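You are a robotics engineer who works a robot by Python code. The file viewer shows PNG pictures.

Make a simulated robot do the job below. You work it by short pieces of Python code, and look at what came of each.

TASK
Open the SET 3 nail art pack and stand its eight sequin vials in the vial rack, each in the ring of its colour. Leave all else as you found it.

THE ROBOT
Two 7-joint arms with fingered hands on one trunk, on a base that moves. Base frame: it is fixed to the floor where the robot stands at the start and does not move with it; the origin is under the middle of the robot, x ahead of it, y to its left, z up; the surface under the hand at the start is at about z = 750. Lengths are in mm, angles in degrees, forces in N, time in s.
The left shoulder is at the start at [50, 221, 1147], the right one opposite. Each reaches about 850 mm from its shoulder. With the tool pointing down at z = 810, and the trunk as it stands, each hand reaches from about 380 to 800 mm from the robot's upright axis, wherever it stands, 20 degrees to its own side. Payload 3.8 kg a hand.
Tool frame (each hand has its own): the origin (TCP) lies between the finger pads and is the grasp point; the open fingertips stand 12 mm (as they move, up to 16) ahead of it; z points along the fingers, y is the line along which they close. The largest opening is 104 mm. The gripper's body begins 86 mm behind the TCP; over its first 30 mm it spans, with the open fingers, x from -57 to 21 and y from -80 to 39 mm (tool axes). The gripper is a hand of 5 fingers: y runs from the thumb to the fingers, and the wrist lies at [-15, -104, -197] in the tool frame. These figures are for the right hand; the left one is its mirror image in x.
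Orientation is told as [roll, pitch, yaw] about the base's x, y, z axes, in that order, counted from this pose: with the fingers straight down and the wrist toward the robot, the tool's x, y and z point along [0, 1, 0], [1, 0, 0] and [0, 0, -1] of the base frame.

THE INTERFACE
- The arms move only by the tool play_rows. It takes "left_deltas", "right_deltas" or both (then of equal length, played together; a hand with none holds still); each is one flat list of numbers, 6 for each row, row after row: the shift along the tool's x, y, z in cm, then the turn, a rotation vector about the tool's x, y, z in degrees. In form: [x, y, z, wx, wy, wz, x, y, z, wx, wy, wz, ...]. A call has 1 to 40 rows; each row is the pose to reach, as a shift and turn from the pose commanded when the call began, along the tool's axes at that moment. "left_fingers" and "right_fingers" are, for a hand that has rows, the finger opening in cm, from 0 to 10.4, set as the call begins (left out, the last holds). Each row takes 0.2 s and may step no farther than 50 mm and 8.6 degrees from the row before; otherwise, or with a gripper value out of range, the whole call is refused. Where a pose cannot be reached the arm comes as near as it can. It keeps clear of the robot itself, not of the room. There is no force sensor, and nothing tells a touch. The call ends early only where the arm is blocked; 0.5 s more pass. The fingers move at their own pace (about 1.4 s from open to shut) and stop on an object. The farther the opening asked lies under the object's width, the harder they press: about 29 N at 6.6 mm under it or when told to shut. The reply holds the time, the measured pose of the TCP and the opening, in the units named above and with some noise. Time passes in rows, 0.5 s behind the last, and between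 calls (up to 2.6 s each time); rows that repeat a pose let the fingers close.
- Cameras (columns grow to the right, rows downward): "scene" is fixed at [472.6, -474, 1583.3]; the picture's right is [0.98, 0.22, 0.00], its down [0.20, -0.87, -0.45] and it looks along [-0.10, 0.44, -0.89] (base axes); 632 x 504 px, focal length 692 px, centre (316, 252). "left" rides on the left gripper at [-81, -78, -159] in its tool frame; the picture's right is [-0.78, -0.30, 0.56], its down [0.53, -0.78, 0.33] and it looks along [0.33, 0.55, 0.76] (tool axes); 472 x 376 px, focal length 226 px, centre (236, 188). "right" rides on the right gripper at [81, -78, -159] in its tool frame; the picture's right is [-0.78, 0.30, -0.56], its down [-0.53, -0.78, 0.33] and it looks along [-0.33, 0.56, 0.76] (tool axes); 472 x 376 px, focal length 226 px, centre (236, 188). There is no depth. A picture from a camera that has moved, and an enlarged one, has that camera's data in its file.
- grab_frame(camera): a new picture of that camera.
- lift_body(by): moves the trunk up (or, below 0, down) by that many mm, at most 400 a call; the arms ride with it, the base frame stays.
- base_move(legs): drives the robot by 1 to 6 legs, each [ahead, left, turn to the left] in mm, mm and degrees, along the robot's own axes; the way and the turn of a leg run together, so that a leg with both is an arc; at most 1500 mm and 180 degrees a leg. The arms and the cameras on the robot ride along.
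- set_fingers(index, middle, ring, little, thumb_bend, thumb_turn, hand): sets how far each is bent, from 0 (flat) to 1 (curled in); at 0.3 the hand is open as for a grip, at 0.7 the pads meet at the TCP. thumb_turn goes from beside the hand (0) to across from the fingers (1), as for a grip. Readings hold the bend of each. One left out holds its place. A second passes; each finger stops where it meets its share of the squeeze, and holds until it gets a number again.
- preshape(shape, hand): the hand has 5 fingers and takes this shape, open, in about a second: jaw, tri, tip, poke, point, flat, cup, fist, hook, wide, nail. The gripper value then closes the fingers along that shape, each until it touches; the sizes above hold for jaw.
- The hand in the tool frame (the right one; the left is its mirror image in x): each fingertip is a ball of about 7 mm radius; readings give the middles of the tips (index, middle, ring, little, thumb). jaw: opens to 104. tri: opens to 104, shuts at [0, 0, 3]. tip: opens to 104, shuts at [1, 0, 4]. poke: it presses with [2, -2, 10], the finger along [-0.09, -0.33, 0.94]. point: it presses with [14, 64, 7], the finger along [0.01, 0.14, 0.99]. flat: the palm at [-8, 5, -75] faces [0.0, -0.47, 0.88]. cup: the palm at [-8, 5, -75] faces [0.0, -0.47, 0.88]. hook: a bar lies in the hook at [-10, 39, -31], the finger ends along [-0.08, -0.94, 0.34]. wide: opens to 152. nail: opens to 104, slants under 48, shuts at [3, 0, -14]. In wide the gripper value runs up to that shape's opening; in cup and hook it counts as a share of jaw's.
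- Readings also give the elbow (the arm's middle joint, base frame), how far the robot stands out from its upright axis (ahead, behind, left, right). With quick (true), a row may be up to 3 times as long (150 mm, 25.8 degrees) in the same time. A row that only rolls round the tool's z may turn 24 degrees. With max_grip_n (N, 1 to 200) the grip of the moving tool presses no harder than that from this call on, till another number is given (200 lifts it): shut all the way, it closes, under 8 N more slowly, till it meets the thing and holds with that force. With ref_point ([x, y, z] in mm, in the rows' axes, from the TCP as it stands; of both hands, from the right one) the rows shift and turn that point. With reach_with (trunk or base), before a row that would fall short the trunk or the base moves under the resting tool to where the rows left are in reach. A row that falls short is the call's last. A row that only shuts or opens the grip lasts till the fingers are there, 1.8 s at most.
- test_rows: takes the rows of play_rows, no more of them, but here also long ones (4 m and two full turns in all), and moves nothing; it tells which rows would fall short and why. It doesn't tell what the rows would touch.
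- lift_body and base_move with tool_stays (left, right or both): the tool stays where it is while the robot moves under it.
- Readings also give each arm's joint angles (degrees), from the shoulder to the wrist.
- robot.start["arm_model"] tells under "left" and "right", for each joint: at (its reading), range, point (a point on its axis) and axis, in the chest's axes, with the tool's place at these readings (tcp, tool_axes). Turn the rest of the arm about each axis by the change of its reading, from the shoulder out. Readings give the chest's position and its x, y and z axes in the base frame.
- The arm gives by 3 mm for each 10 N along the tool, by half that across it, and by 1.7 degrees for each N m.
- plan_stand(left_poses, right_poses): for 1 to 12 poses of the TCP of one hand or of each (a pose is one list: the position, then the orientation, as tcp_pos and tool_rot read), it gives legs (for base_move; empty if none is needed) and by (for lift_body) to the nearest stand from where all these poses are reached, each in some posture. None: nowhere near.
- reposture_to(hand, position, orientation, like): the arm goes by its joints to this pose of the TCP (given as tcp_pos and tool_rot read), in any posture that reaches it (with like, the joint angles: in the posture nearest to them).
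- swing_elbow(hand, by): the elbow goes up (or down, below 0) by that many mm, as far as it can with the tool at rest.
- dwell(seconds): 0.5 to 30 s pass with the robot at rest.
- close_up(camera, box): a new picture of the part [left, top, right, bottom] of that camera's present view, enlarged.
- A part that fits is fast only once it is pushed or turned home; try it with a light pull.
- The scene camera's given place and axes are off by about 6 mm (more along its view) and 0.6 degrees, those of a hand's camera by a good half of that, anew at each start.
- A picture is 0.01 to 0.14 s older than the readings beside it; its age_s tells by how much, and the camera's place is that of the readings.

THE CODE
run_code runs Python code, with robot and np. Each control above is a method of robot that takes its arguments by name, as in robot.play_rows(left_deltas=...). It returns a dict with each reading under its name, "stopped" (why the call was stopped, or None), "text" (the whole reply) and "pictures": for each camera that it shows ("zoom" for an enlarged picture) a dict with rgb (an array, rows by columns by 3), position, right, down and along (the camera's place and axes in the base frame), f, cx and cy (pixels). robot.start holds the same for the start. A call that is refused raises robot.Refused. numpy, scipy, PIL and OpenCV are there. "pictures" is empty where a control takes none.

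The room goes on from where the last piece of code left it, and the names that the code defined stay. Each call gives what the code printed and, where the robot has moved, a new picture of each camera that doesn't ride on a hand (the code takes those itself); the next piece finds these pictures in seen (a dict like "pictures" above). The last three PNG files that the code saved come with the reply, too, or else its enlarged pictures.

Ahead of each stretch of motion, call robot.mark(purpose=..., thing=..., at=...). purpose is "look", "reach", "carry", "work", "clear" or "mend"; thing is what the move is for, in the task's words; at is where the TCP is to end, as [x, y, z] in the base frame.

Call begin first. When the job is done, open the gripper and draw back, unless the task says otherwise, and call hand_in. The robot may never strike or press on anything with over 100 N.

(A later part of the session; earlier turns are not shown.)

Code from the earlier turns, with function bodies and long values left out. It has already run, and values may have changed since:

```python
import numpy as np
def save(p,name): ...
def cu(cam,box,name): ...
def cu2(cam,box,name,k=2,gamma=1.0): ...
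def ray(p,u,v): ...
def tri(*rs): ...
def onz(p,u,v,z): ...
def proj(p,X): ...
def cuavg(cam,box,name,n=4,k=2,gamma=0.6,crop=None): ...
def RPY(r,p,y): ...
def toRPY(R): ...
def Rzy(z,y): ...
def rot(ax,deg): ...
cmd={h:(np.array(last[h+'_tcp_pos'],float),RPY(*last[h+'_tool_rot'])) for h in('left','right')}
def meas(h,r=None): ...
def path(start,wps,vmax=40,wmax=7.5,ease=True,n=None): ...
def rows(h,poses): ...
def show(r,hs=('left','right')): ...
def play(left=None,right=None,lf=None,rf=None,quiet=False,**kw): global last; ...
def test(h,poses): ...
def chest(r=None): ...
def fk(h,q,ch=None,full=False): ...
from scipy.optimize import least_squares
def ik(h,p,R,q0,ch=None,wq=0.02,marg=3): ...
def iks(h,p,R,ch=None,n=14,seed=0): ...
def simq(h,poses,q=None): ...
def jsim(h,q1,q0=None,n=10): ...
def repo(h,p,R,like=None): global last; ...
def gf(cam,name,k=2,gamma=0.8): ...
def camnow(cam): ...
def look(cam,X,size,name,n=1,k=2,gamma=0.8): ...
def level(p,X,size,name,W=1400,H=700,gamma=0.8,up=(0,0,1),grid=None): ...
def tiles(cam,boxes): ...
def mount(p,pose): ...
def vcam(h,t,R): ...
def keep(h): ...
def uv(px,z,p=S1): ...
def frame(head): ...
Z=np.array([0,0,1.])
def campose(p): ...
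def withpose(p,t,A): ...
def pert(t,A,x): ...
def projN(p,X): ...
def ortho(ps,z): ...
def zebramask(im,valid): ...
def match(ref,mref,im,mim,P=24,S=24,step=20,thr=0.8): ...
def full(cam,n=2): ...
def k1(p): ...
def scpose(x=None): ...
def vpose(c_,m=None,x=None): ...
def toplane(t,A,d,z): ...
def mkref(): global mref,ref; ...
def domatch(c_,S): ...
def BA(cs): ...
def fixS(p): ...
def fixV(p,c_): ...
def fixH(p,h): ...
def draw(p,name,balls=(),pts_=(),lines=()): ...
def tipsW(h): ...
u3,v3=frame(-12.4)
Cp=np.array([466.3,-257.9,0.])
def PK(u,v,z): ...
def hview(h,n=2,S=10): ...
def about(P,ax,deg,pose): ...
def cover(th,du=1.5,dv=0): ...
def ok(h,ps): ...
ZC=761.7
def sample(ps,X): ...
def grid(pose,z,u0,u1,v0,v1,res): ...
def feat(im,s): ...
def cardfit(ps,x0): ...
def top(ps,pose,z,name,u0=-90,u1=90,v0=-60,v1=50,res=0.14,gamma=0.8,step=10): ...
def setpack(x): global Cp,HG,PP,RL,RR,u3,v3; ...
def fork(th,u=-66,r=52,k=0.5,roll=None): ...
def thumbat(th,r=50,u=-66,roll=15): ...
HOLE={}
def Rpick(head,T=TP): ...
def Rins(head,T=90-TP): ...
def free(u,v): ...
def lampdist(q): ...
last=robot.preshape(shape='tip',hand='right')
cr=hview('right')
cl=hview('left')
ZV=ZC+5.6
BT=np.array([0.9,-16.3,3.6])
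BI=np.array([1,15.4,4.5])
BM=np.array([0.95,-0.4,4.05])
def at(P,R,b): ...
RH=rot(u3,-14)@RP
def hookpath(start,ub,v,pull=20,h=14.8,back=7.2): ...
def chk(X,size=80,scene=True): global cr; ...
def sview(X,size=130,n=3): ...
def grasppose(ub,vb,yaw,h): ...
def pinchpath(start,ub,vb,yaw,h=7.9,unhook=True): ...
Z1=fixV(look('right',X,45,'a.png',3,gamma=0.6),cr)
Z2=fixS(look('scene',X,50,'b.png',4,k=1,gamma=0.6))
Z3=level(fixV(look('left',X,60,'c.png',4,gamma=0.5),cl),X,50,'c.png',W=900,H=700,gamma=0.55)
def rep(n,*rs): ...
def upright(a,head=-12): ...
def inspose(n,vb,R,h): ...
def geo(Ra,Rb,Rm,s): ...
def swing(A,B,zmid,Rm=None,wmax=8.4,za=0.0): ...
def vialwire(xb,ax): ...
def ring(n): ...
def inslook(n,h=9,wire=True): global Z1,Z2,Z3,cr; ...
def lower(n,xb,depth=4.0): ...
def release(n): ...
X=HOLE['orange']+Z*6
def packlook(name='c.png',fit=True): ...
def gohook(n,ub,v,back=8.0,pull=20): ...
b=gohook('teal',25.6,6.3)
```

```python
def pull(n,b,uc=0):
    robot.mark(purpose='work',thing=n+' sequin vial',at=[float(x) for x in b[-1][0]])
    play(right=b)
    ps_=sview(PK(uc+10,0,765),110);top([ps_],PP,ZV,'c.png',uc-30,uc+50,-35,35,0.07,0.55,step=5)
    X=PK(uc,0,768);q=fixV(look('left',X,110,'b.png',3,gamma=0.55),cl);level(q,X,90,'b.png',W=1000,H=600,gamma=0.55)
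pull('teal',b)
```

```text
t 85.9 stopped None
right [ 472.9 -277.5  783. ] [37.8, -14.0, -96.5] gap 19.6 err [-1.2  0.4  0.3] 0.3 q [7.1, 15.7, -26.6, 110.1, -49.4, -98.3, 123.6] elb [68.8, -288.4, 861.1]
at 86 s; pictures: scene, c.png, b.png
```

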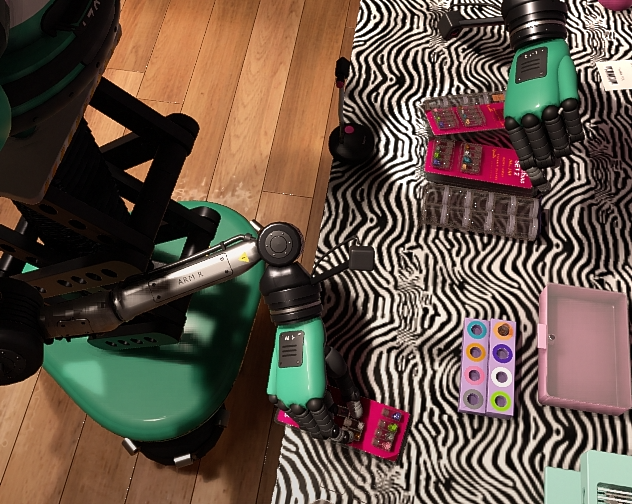

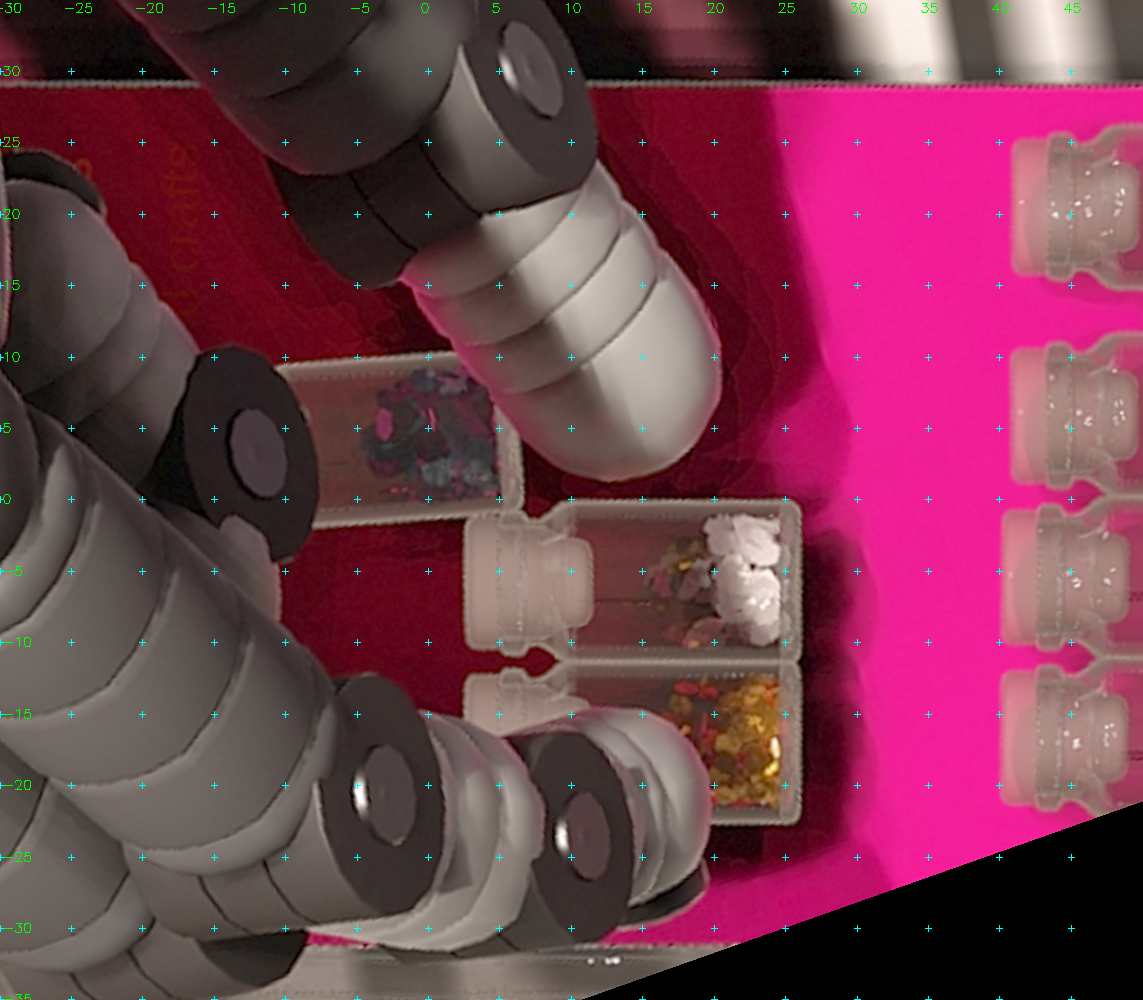

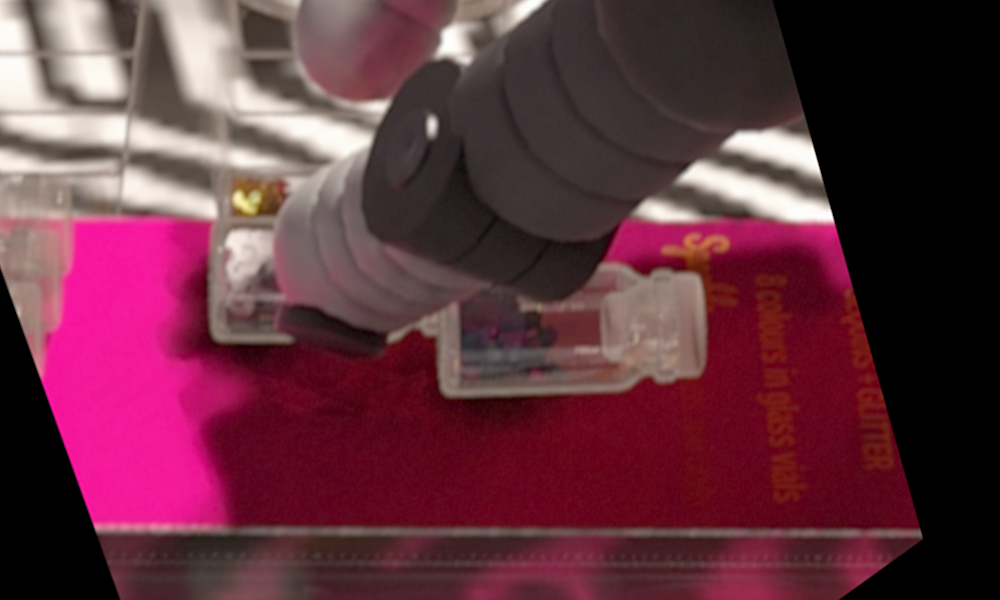

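```python
GD=14.1
def topinch(n,ub,vb,yaw,h=8.0,unhook=True):
    a=pinchpath(cmd['right'],ub,vb,yaw,h,unhook)
    assert ok('right',a)
    robot.mark(purpose='reach',thing=n+' sequin vial',at=[float(x) for x in a[-1][0]])
    play(right=a)
    ps_=sview(PK(ub-10,vb,765),100);top([ps_],PP,ZV,'c.png',ub-35,ub+25,vb-25,vb+25,0.07,0.55,step=5)
topinch('teal',6.3,4.9,4.5)
p,V=chk(PK(-5,4,768),70)
```

```text
t 87.5 stopped None
right [ 454.5 -263.3  774.2] [37.9, 0.0, -91.7] gap 19.8 err [-0.2  0.3  1.9] 0.2 q [-0.9, 17.3, -20.9, 120.1, -36.8, -91.6, 124.5] elb [34.2, -298.0, 862.6]
right matches 63 med 0.03 seen TCP - cmd [ 0.5  1.  -0.4] rot [0.03 0.11 0.15]
at 88 s; pictures: scene, c.png, b.png, a.png
```

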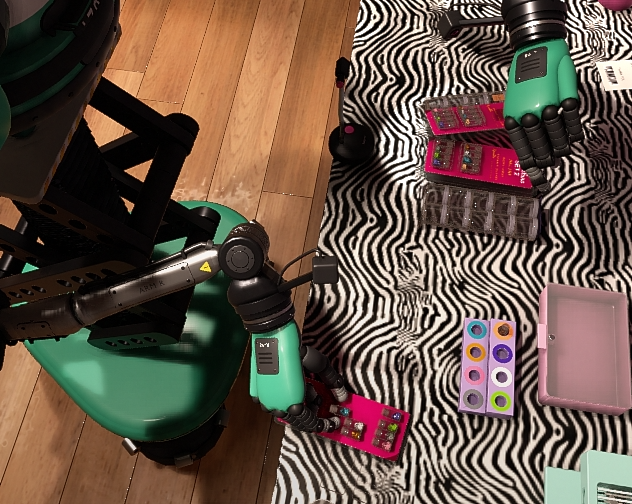

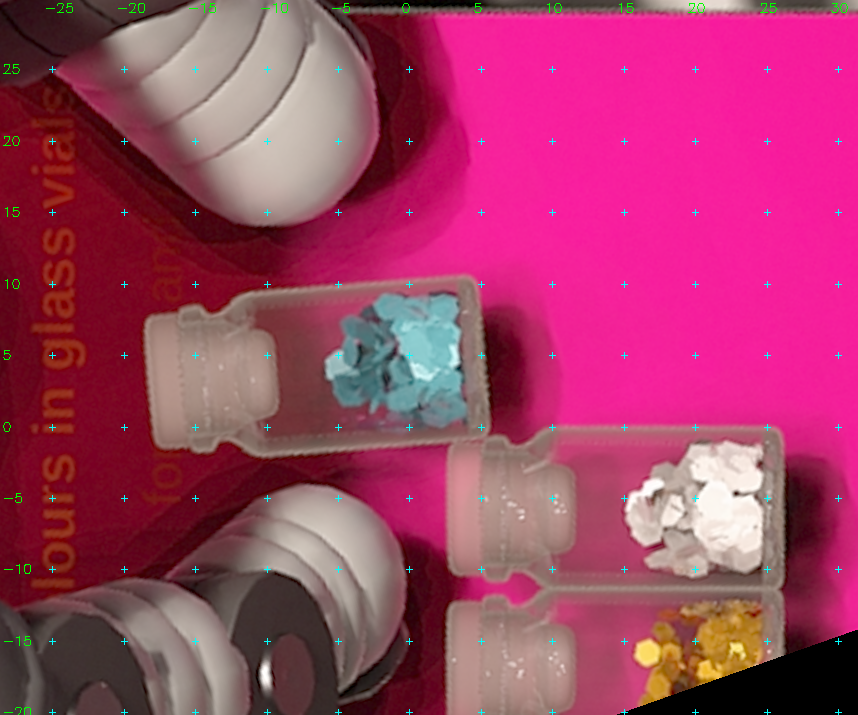

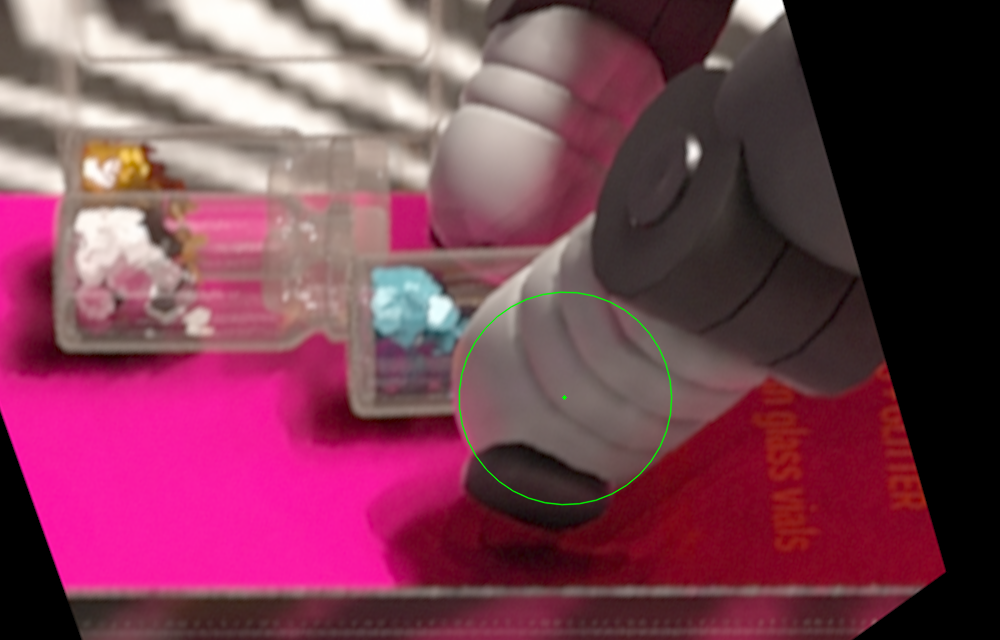

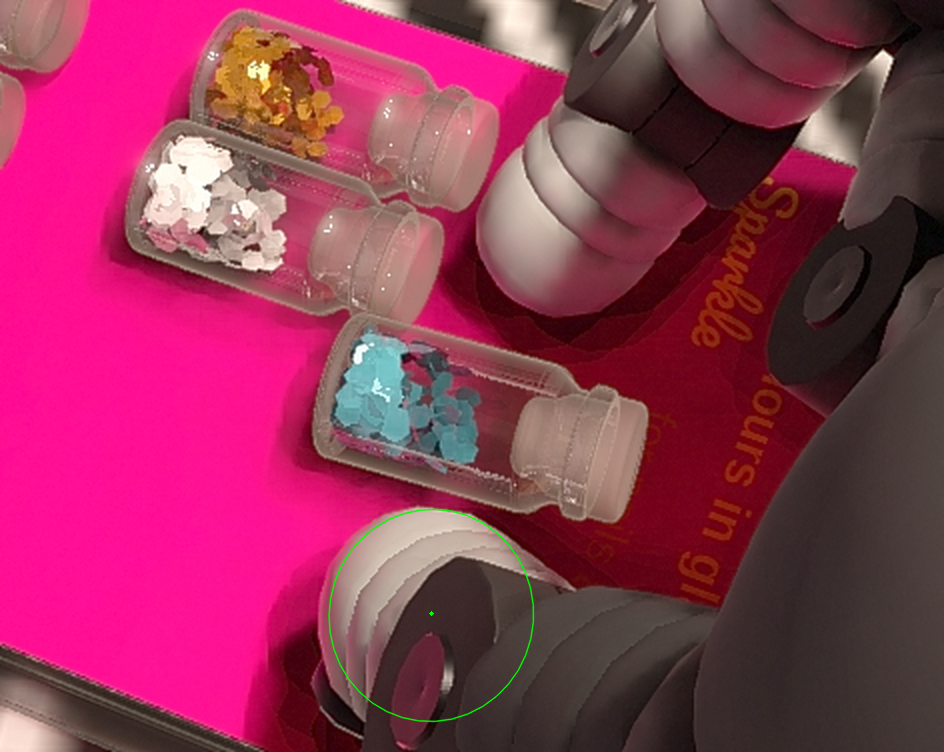

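```python
def grab(n,dv=0,dz=0,du=0,force=6):
    global cr,Z1,Z2,Z3
    t,R=cmd['right'];t=t+v3*dv+Z*dz+u3*du
    robot.mark(purpose='reach',thing=n+' sequin vial',at=[float(x) for x in t])
    play(right=[(t,R)]*3,rf=0,max_grip_n=force,quiet=True)
    robot.mark(purpose='carry',thing=n+' sequin vial',at=[float(x) for x in t+Z*25])
    play(right=[(t+Z*z,R) for z in(4,12,20,25)])
    print(last['right_fingertips'])
    cr=hview('right');t,R=cr['tcp']
    X=t+R@np.array([3,-1,7.5])
    Z1=fixV(look('right',X,48,'a.png',3,gamma=0.6),cr)
    Z2=level(fixS(look('scene',X,70,'b.png',4)),X,45,'b.png',W=800,H=600,gamma=0.6,up=(0,1,0))
    Z3=level(fixV(look('left',X,70,'c.png',4),cl),X,45,'c.png',W=800,H=600,gamma=0.55)
grab('teal',dv=-0.5,dz=-0.5)
```

```text
t 90.0 stopped None
right [ 454.2 -264.2  797.4] [37.8, 0.1, -91.7] gap 0.2 err [-0.5 -0.1  0.6] 0.3 q [0.3, 17.8, -20.4, 123.3, -35.7, -94.8, 121.8] elb [39.3, -302.3, 865.7]
[[1.4, 5.7, 4.0], [-7.4, -3.1, -47.4], [-25.0, -7.3, -54.8], [-36.0, -8.9, -61.7], [-0.4, -7.2, 2.8]]
right matches 54 med 0.03 seen TCP - cmd [ 1.  -0.3 -1.4] rot [0.02 0.16 0.18]
at 90 s; pictures: scene, a.png, b.png, c.png
```

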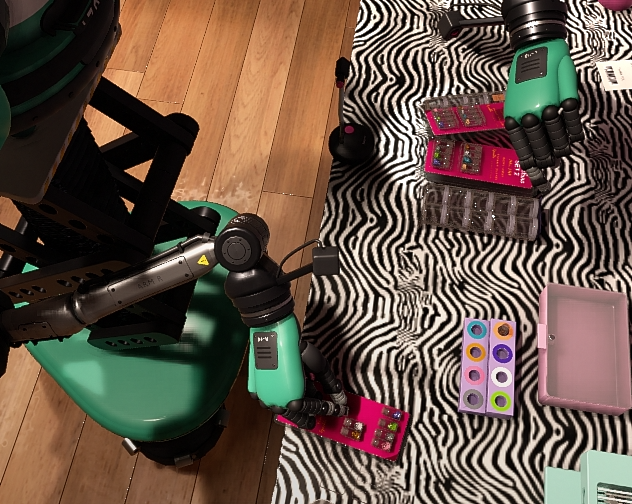

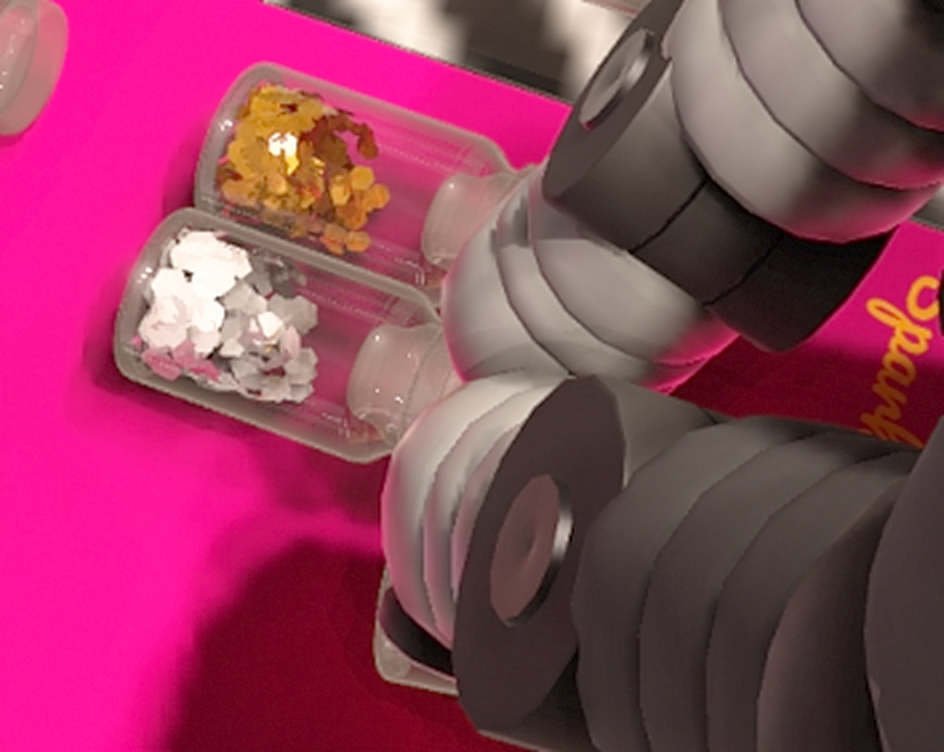

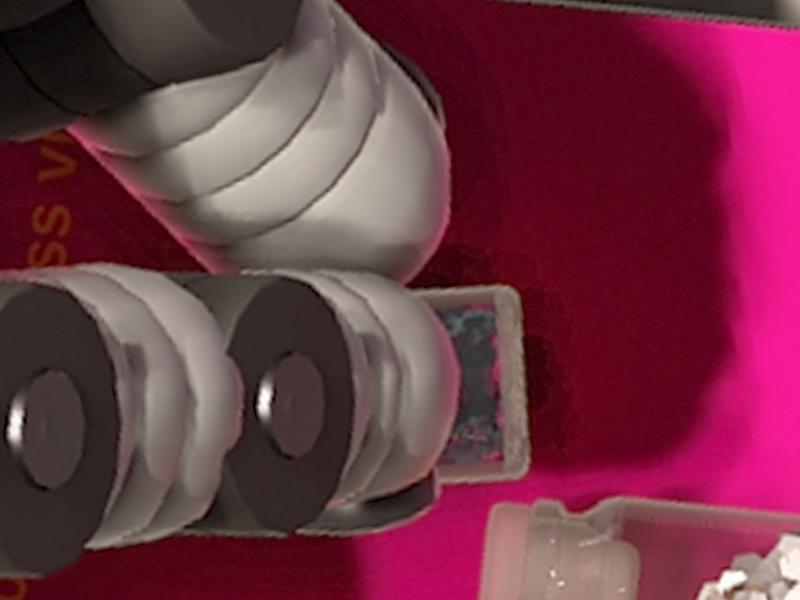

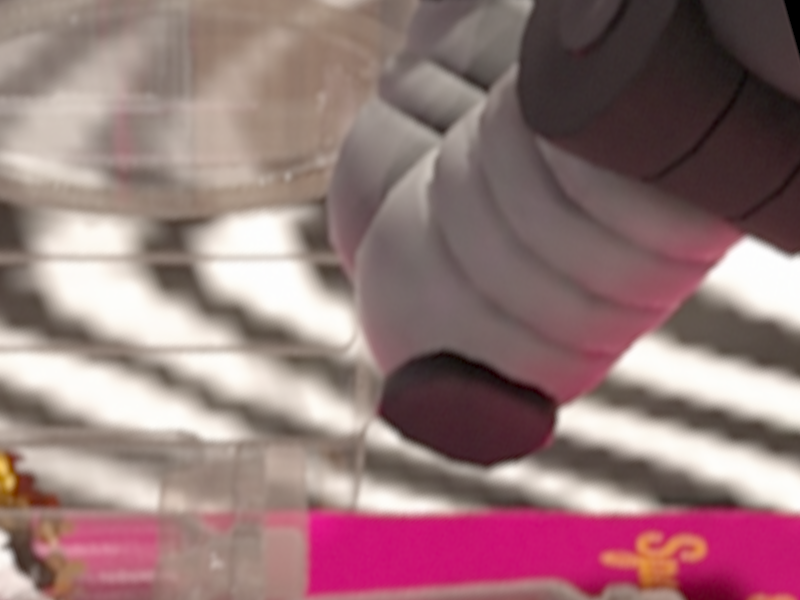

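```python
import inspect
ps_=sview(PK(0,0,765),110,4);top([ps_],PP,ZV,'c.png',-30,40,-30,30,0.06,0.55,step=5)
X=PK(-3,4,768);q=fixV(look('left',X,90,'b.png',4,gamma=0.55),cl);Z3=level(q,X,70,'b.png',W=1100,H=700,gamma=0.55)
cr=hview('right');Z1=fixV(look('right',X,70,'a.png',3,gamma=0.6),cr)
```

```text
right matches 54 med 0.03 seen TCP - cmd [ 1.  -0.3 -1.4] rot [0.02 0.15 0.18]
at 90 s; pictures: c.png, b.png, a.png
```

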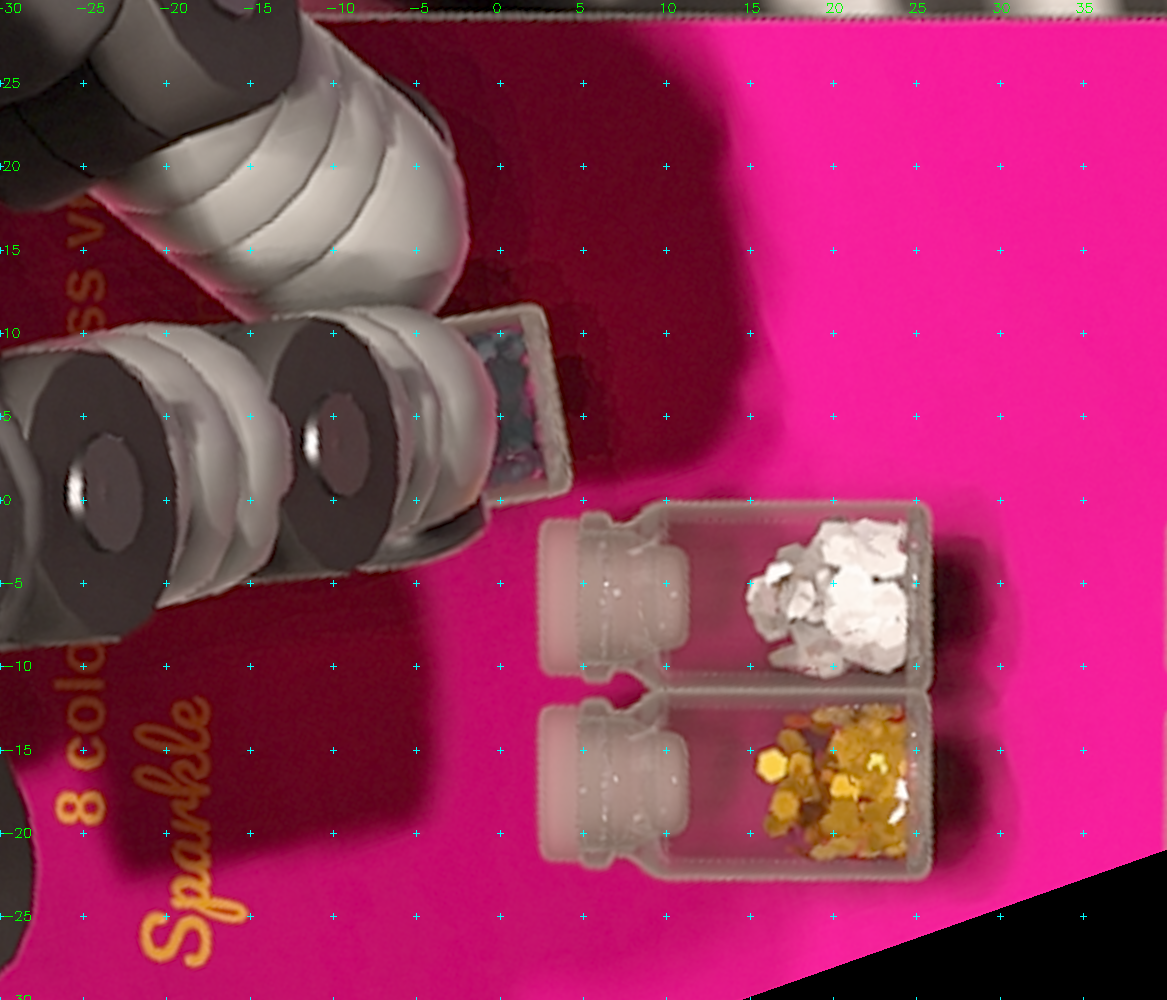

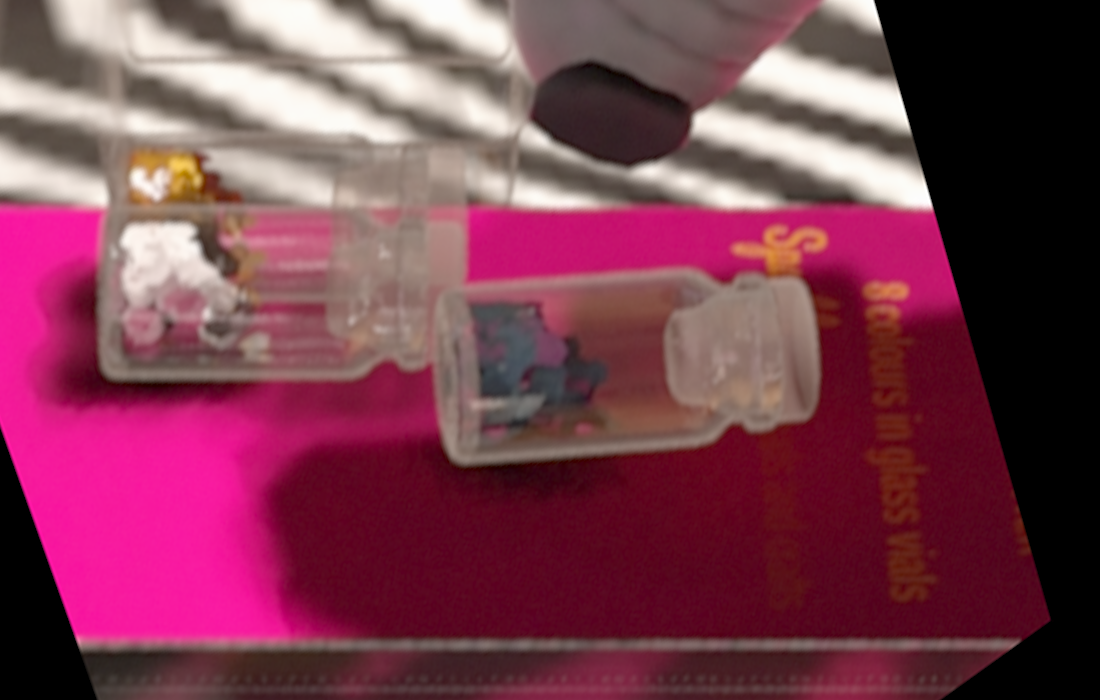

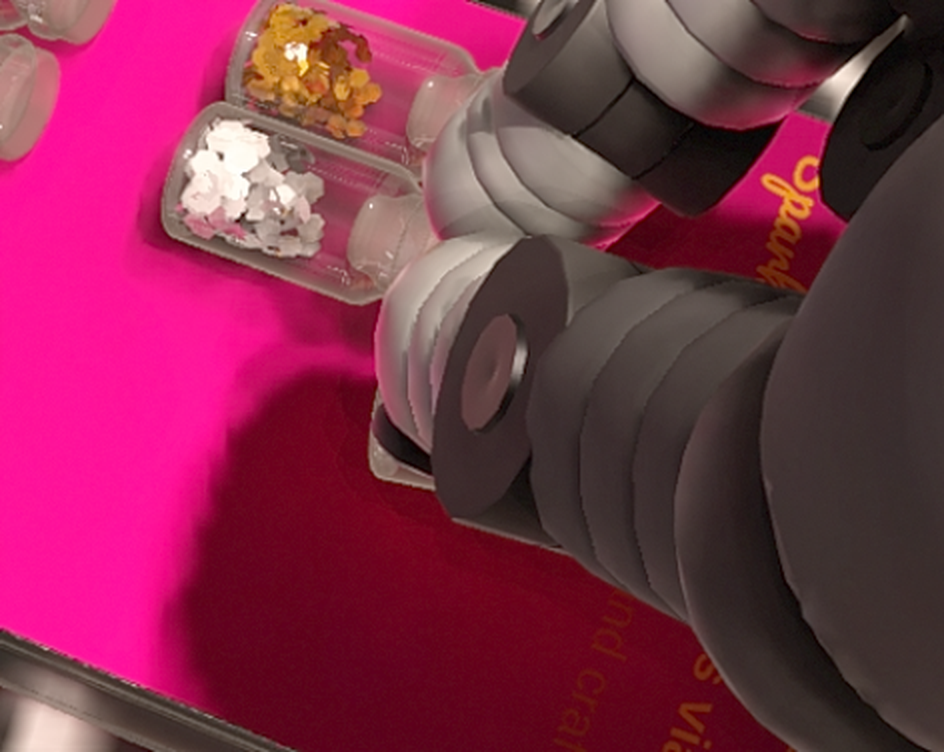

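```python
t,R=cr['tcp'];tips=np.array(last['right_fingertips'])
bi,bt=t+R@tips[0],t+R@tips[4];X=(bi+bt)/2
print(bi,bt,bi[2]-ZC,bt[2]-ZC)
Z3=level(fixV(look('left',X,60,'b.png',5),cl),X,40,'b.png',W=1000,H=800,gamma=0.5);draw(Z3,'b.png',[(bt,7.0),(bi,7.0)])
Z2=level(fixS(look('scene',X,70,'c.png',5)),X,45,'c.png',W=1000,H=800,gamma=0.5);draw(Z2,'c.png',[(bt,7.0),(bi,7.0)])
Z1=fixV(look('right',X,48,'a.png',3,gamma=0.5),cr);draw(Z1,'a.png',[(bt,7.0),(bi,7.0)])
for p in (Z1,Z2,Z3):
    d=X-p['position'];print(np.round(p['position'],0),np.round(d/np.linalg.norm(d),2))
```

```text
[ 459.08889446 -270.20697633  793.10546922] [ 457.31058185 -257.24920269  792.95150002] 31.405469215770722 31.251500022203913
[ 425. -189.  972.] [ 0.17 -0.38 -0.91]
[ 478. -473. 1588.] [-0.02  0.25 -0.97]
[508. 141. 975.] [-0.11 -0.91 -0.41]
at 90 s; pictures: b.png, c.png, a.png
```

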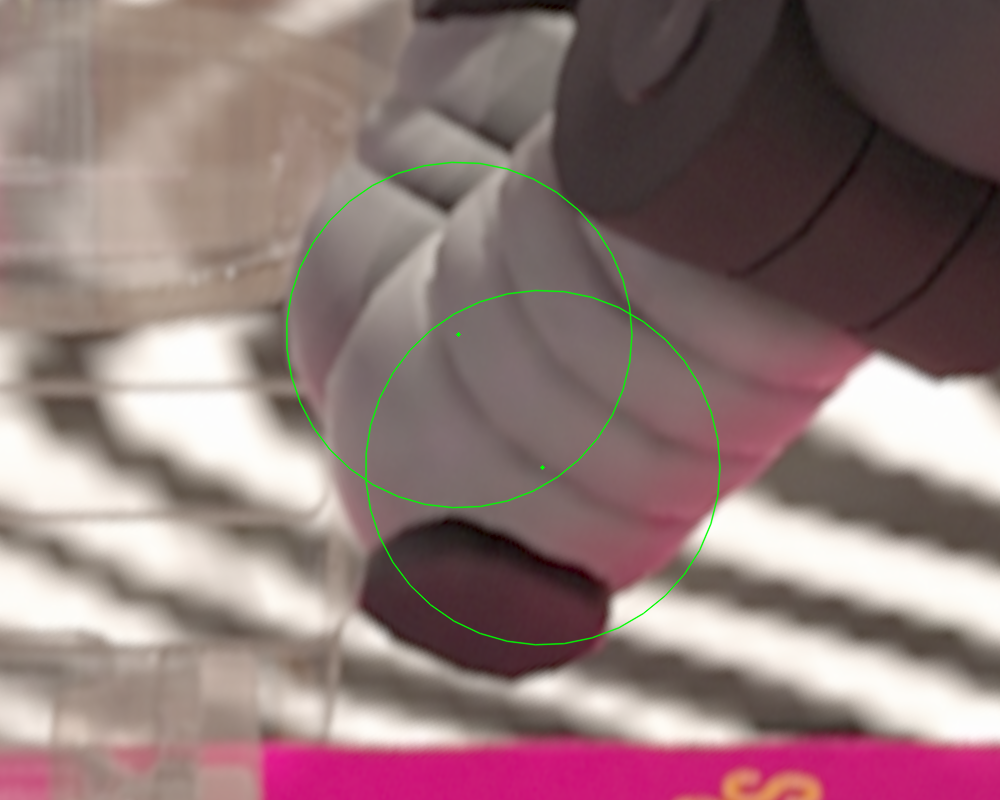

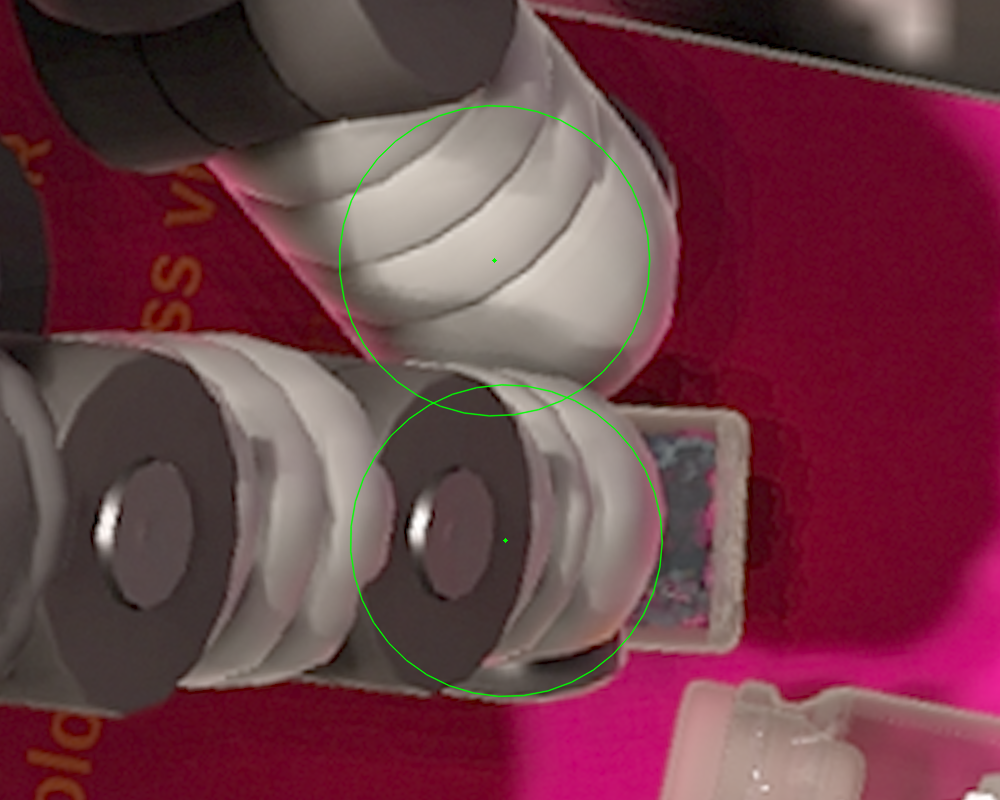

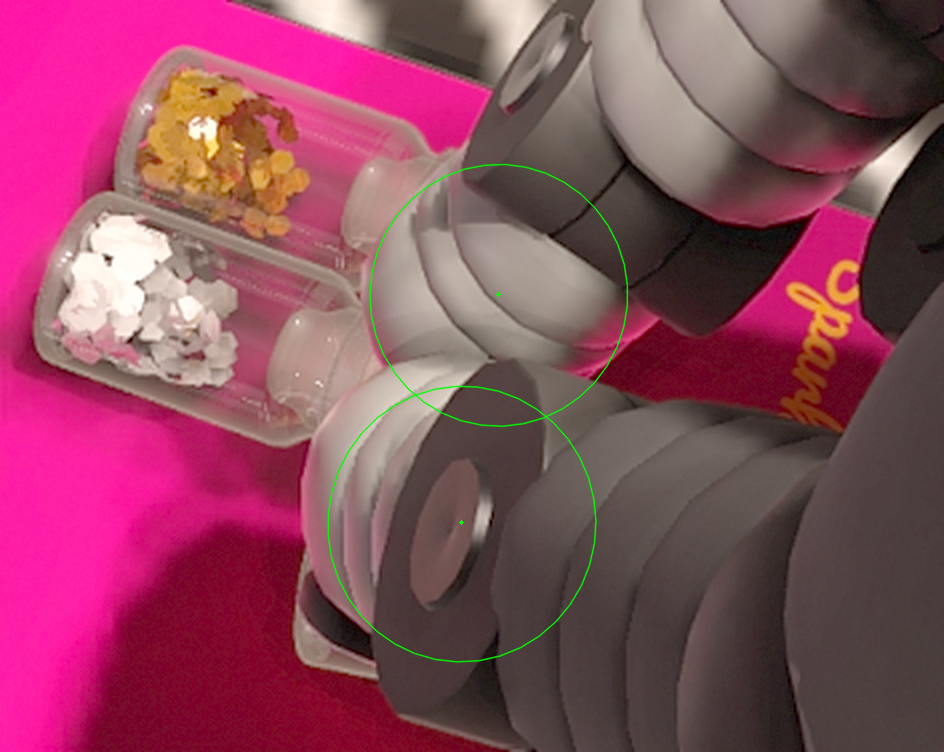

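```python
GD=12.8
ub,vb,yaw=3.4,5.95,10
OFF=np.array([-0.9,0.3,0])   # cancels the arm's small steady offset
def grasppose(ub,vb,yaw,h):
    d=np.array([np.cos(np.radians(yaw)),np.sin(np.radians(yaw))])
    return at(PK(ub-GD*d[0],vb-GD*d[1],ZC+h)+OFF,Rpick(PP[2]+yaw),BM)
a=path(cmd['right'],[grasppose(ub,vb,yaw,24)],n=2,ease=False)+[grasppose(ub,vb,yaw,x) for x in(16,11,8.8)]
assert ok('right',a)
robot.mark(purpose='mend',thing='teal sequin vial',at=[float(x) for x in a[-1][0]])
play(right=a,rf=18)
print(last['right_fingertips'])
def pinchlook(ub,vb,yaw):
    global cr,Z1,Z2,Z3
    cr=hview('right');t,R=cr['tcp'];tips=np.array(last['right_fingertips'])
    bi,bt=t+R@tips[0],t+R@tips[4];X=(bi+bt)/2
    f=lambda x:np.round([(x-Cp)@u3,(x-Cp)@v3,x[2]-ZC],1)
    print('index',f(bi),'thumb',f(bt),'apart',np.linalg.norm(bi-bt).round(1),'gap',last['right_finger_gap'])
    Z3=level(fixV(look('left',X,70,'b.png',4),cl),X,50,'b.png',W=1000,H=700,gamma=0.5);draw(Z3,'b.png',[(bt,6.6)])
    ps_=sview(PK(ub-10,vb,765),100);top([ps_],PP,ZV,'c.png',ub-35,ub+25,vb-25,vb+25,0.07,0.55,step=5)
    Z1=fixV(look('right',X,55,'a.png',3,gamma=0.5),cr);draw(Z1,'a.png',[(bt,6.6),(bi,6.6)])
pinchlook(ub,vb,yaw)
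```

```text
t 91.6 stopped None
right [ 453.3 -263.8  773.4] [38.1, 0.1, -86.4] gap 16.4 err [ 0.9 -0.3  0.3] 0.1 q [-3.6, 20.5, -19.7, 122.5, -33.5, -87.2, 122.5] elb [25.3, -312.3, 868.8]
[[-0.3, 15.0, 4.5], [-7.4, -3.1, -47.4], [-25.0, -7.3, -54.8], [-36.0, -8.9, -61.7], [1.6, -16.7, 2.8]]
right matches 74 med 0.02 seen TCP - cmd [ 0.8  0.  -1.1] rot [-0.03 -0.04 -0.03]
index [ -7.3 -11.3   6.5] thumb [-12.4  20.    9. ] apart 31.8 gap 16.4
at 96 s; pictures: scene, b.png, c.png, a.png
```

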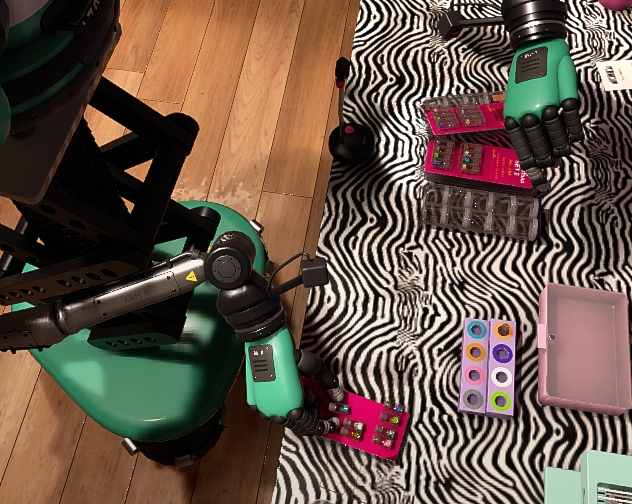

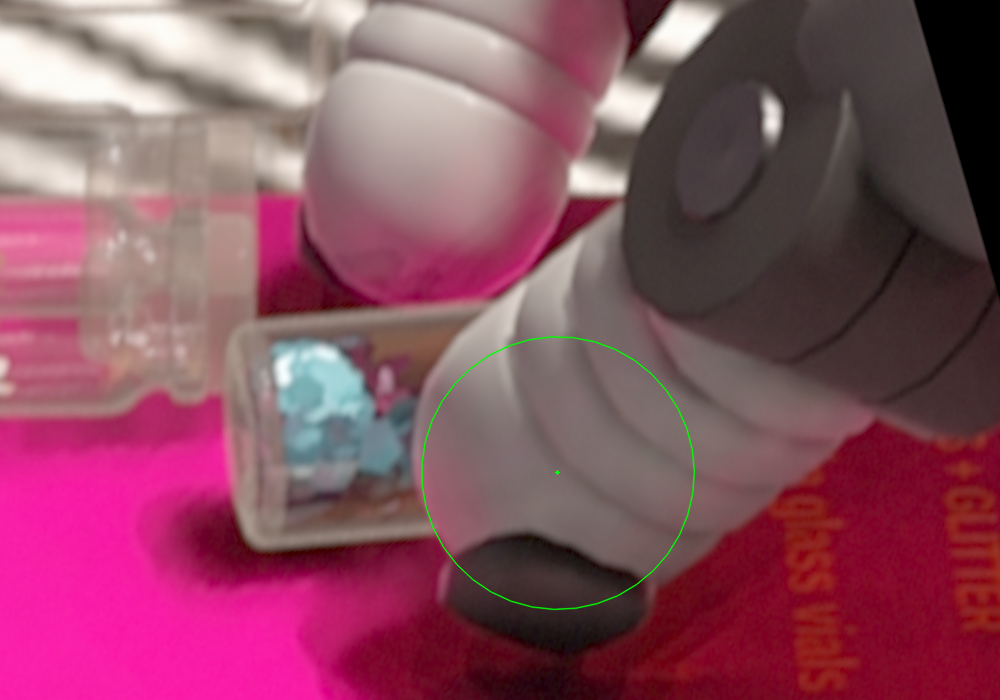

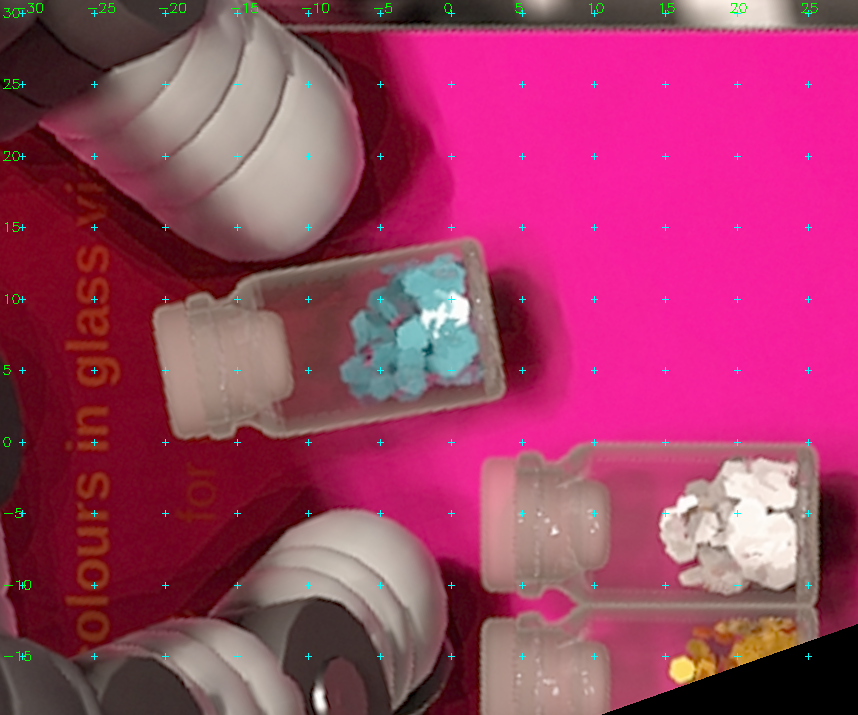

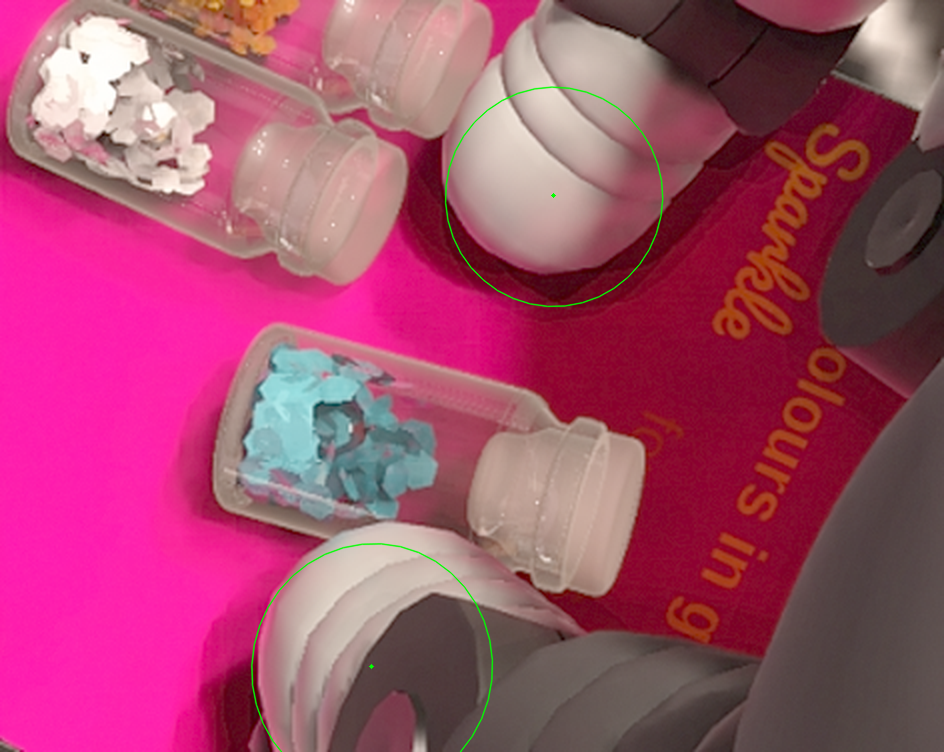

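```python
sc=fixS(camnow('scene'))
so=np.array(Z2['position'])
def toprays(pts,ub,vb):
    out=[]
    for x,y in pts:
        P=PK(ub-35+x*0.07,vb+25-y*0.07,ZV);d=P-so;out.append((so,d/np.linalg.norm(d)))
    return out
def fitball(rs,x0,r=None):
    def f(x):
        return [np.linalg.norm(np.cross(x[:3]-o,d))-(x[3] if r is None else r) for o,d in rs]+[(x[3]-6.6)*0.05]
    s=least_squares(f,np.r_[x0,6.6]);return s.x,np.round(s.fun,2)
t,R=cr['tcp'];f=lambda x:np.round([(x-Cp)@u3,(x-Cp)@v3,x[2]-ZC],1)
ri=[ray(Z1,*p) for p in[(443,160),(450,195),(470,232),(505,262),(550,273),(600,265)]]+[ray(Z3,*p) for p in[(305,190),(312,230),(335,270),(380,298),(450,302),(510,280)]]+toprays([(445,600),(435,565),(410,530),(355,509),(310,517)],ub,vb)
rt=[ray(Z1,*p) for p in[(258,660),(275,600),(310,555),(350,530),(390,522)]]+[ray(Z3,*p) for p in[(413,450),(425,395),(420,500),(440,550)]]+toprays([(362,140),(355,190),(325,235),(270,261),(215,250)],ub,vb)
for n,rs,b in(('index',ri,BI),('thumb',rt,BT)):
    x,e=fitball(rs,t+R@b);print(n,f(x[:3]),'r',x[3].round(2),'tool',(R.T@(x[:3]-t)).round(1),e)
```

```text
index [ -6.8 -12.3   9.1] r 6.67 tool [ 1.5 16.1  2.6] [-0.06 -0.11 -0.03  0.14  0.17  0.31  0.1   0.21  0.28  0.03 -0.37 -0.28
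 -0.12 -0.17 -0.03 -0.06  0.    0.  ]
thumb [-13.3  19.5   9.2] r 7.52 tool [  1.  -16.3   2. ] [-0.28 -0.28 -0.16  0.01  0.08  0.39  0.51  0.22  0.27 -0.3  -0.31 -0.17
  0.05 -0.02  0.05]
at 96 s; pictures: none, as the robot has not moved
```

```python
t,R=cmd['right'];t=t+v3*3.2+u3*0.5-Z*1.6
robot.mark(purpose='mend',thing='teal sequin vial',at=[float(x) for x in t])
play(right=[(t,R)])
play(right=[(t,R)],rf=0,max_grip_n=3)
print(last['right_fingertips'],last['right_bend'])
pinchlook(ub,vb,yaw)
```

```text
t 96.8 stopped None
right [ 454.  -260.8  773. ] [37.9, 0.0, -86.4] gap 15.4 err [ 0.7 -0.4  1.5] 0.1 q [-3.2, 20.0, -20.2, 122.1, -34.0, -87.4, 122.6] elb [22.6, -311.4, 866.5]
t 97.4 stopped None
right [ 454.1 -261.   773.2] [38.1, 0.0, -86.4] gap 14.0 err [ 0.8 -0.6  1.7] 0.1 q [-3.2, 20.0, -20.2, 122.1, -34.0, -87.4, 122.6] elb [22.6, -311.4, 866.5]
[[0.9, 9.8, 3.0], [-8.2, -2.8, -53.3], [-23.7, -6.8, -60.7], [-36.5, -7.3, -67.3], [0.6, -13.0, 1.2]] [0.69, 0.97, 0.99, 1.0, 0.64, 1.0]
right matches 84 med 0.02 seen TCP - cmd [ 0.8  0.1 -0.3] rot [-0.   -0.04 -0.06]
index [-7.7 -2.8  7.7] thumb [-13.   19.4   8.9] apart 22.9 gap 14.0
at 105 s; pictures: scene, b.png, c.png, a.png
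```

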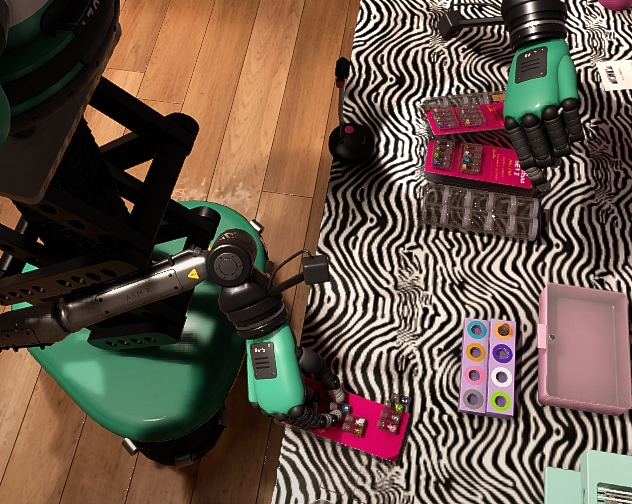

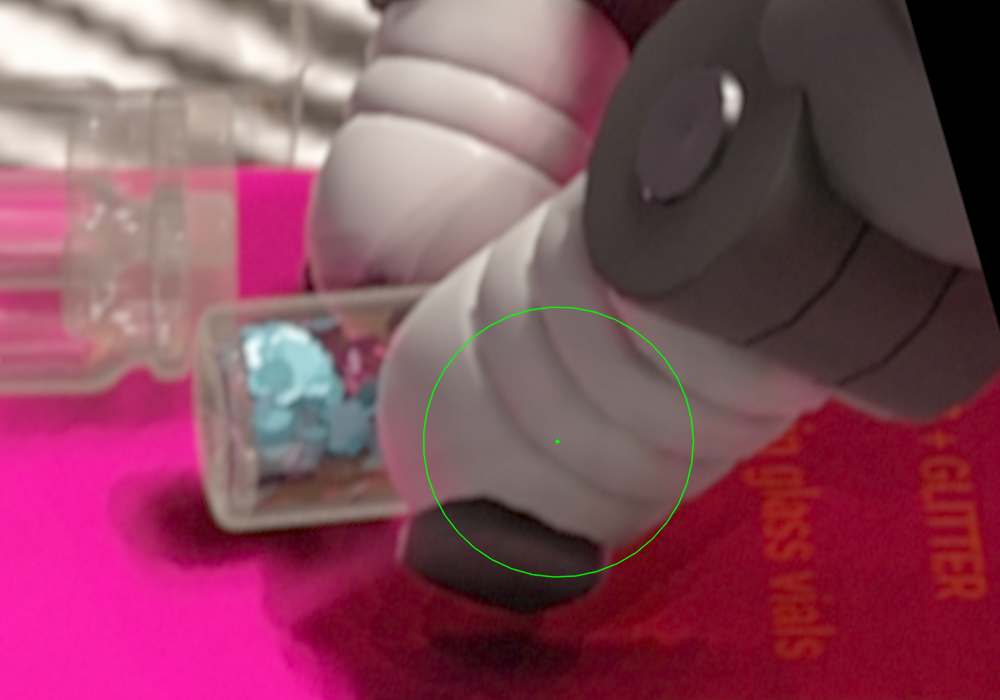

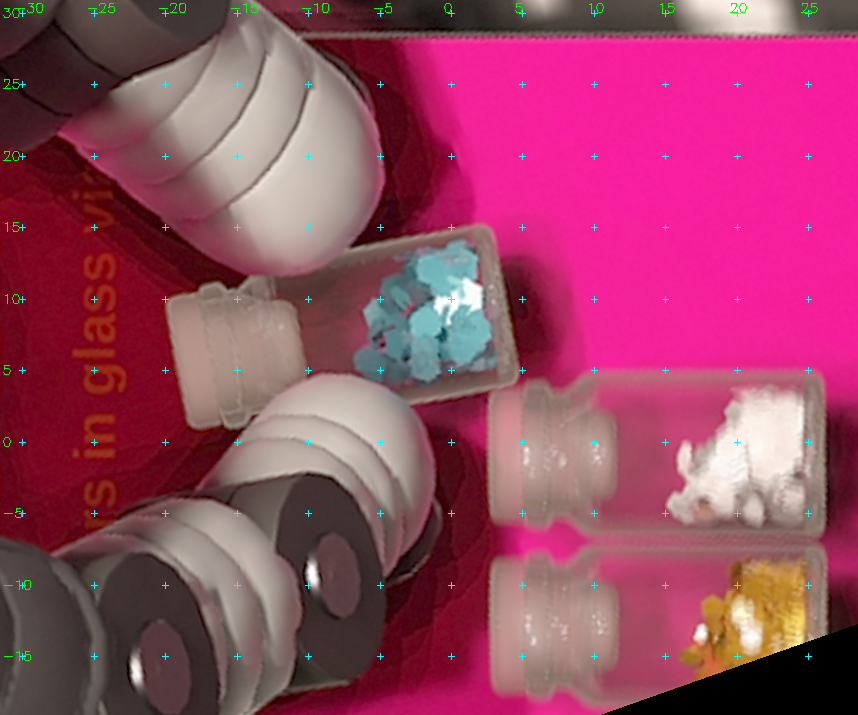

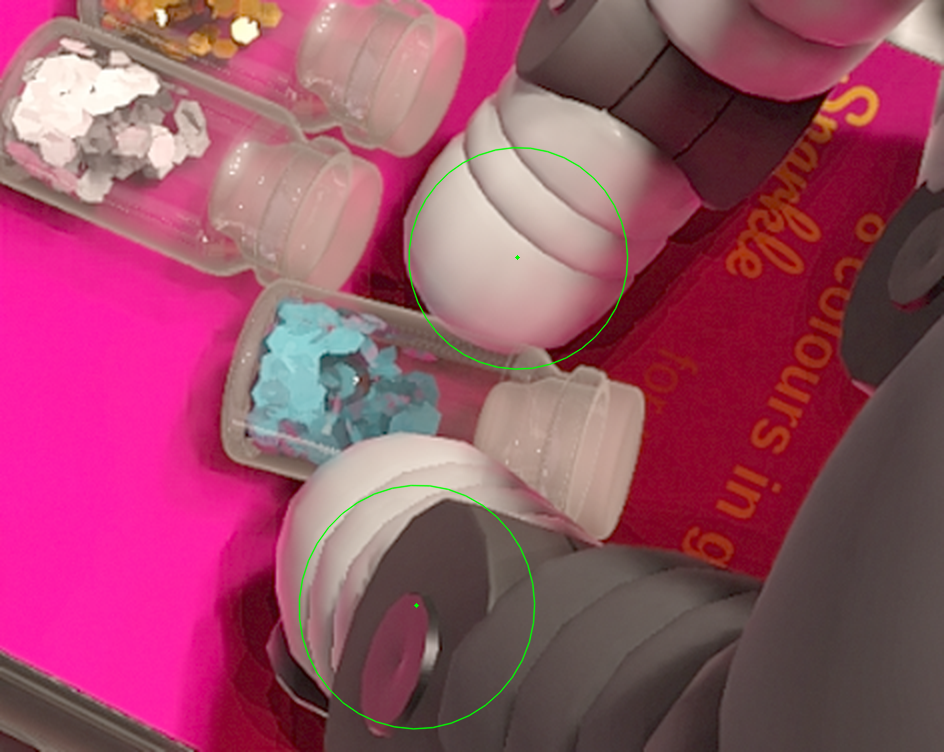

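```python
ps_=sview(PK(20,10,765),175,1);top([ps_],PP,ZV,'c.png',-40,90,-40,60,0.11,0.7,step=10)
X=PK(35,15,762);Z3=level(fixV(look('left',X,150,'b.png',1),cl),X,130,'b.png',W=1300,H=700,gamma=0.55)
```

```text
at 106 s; pictures: c.png, b.png
```

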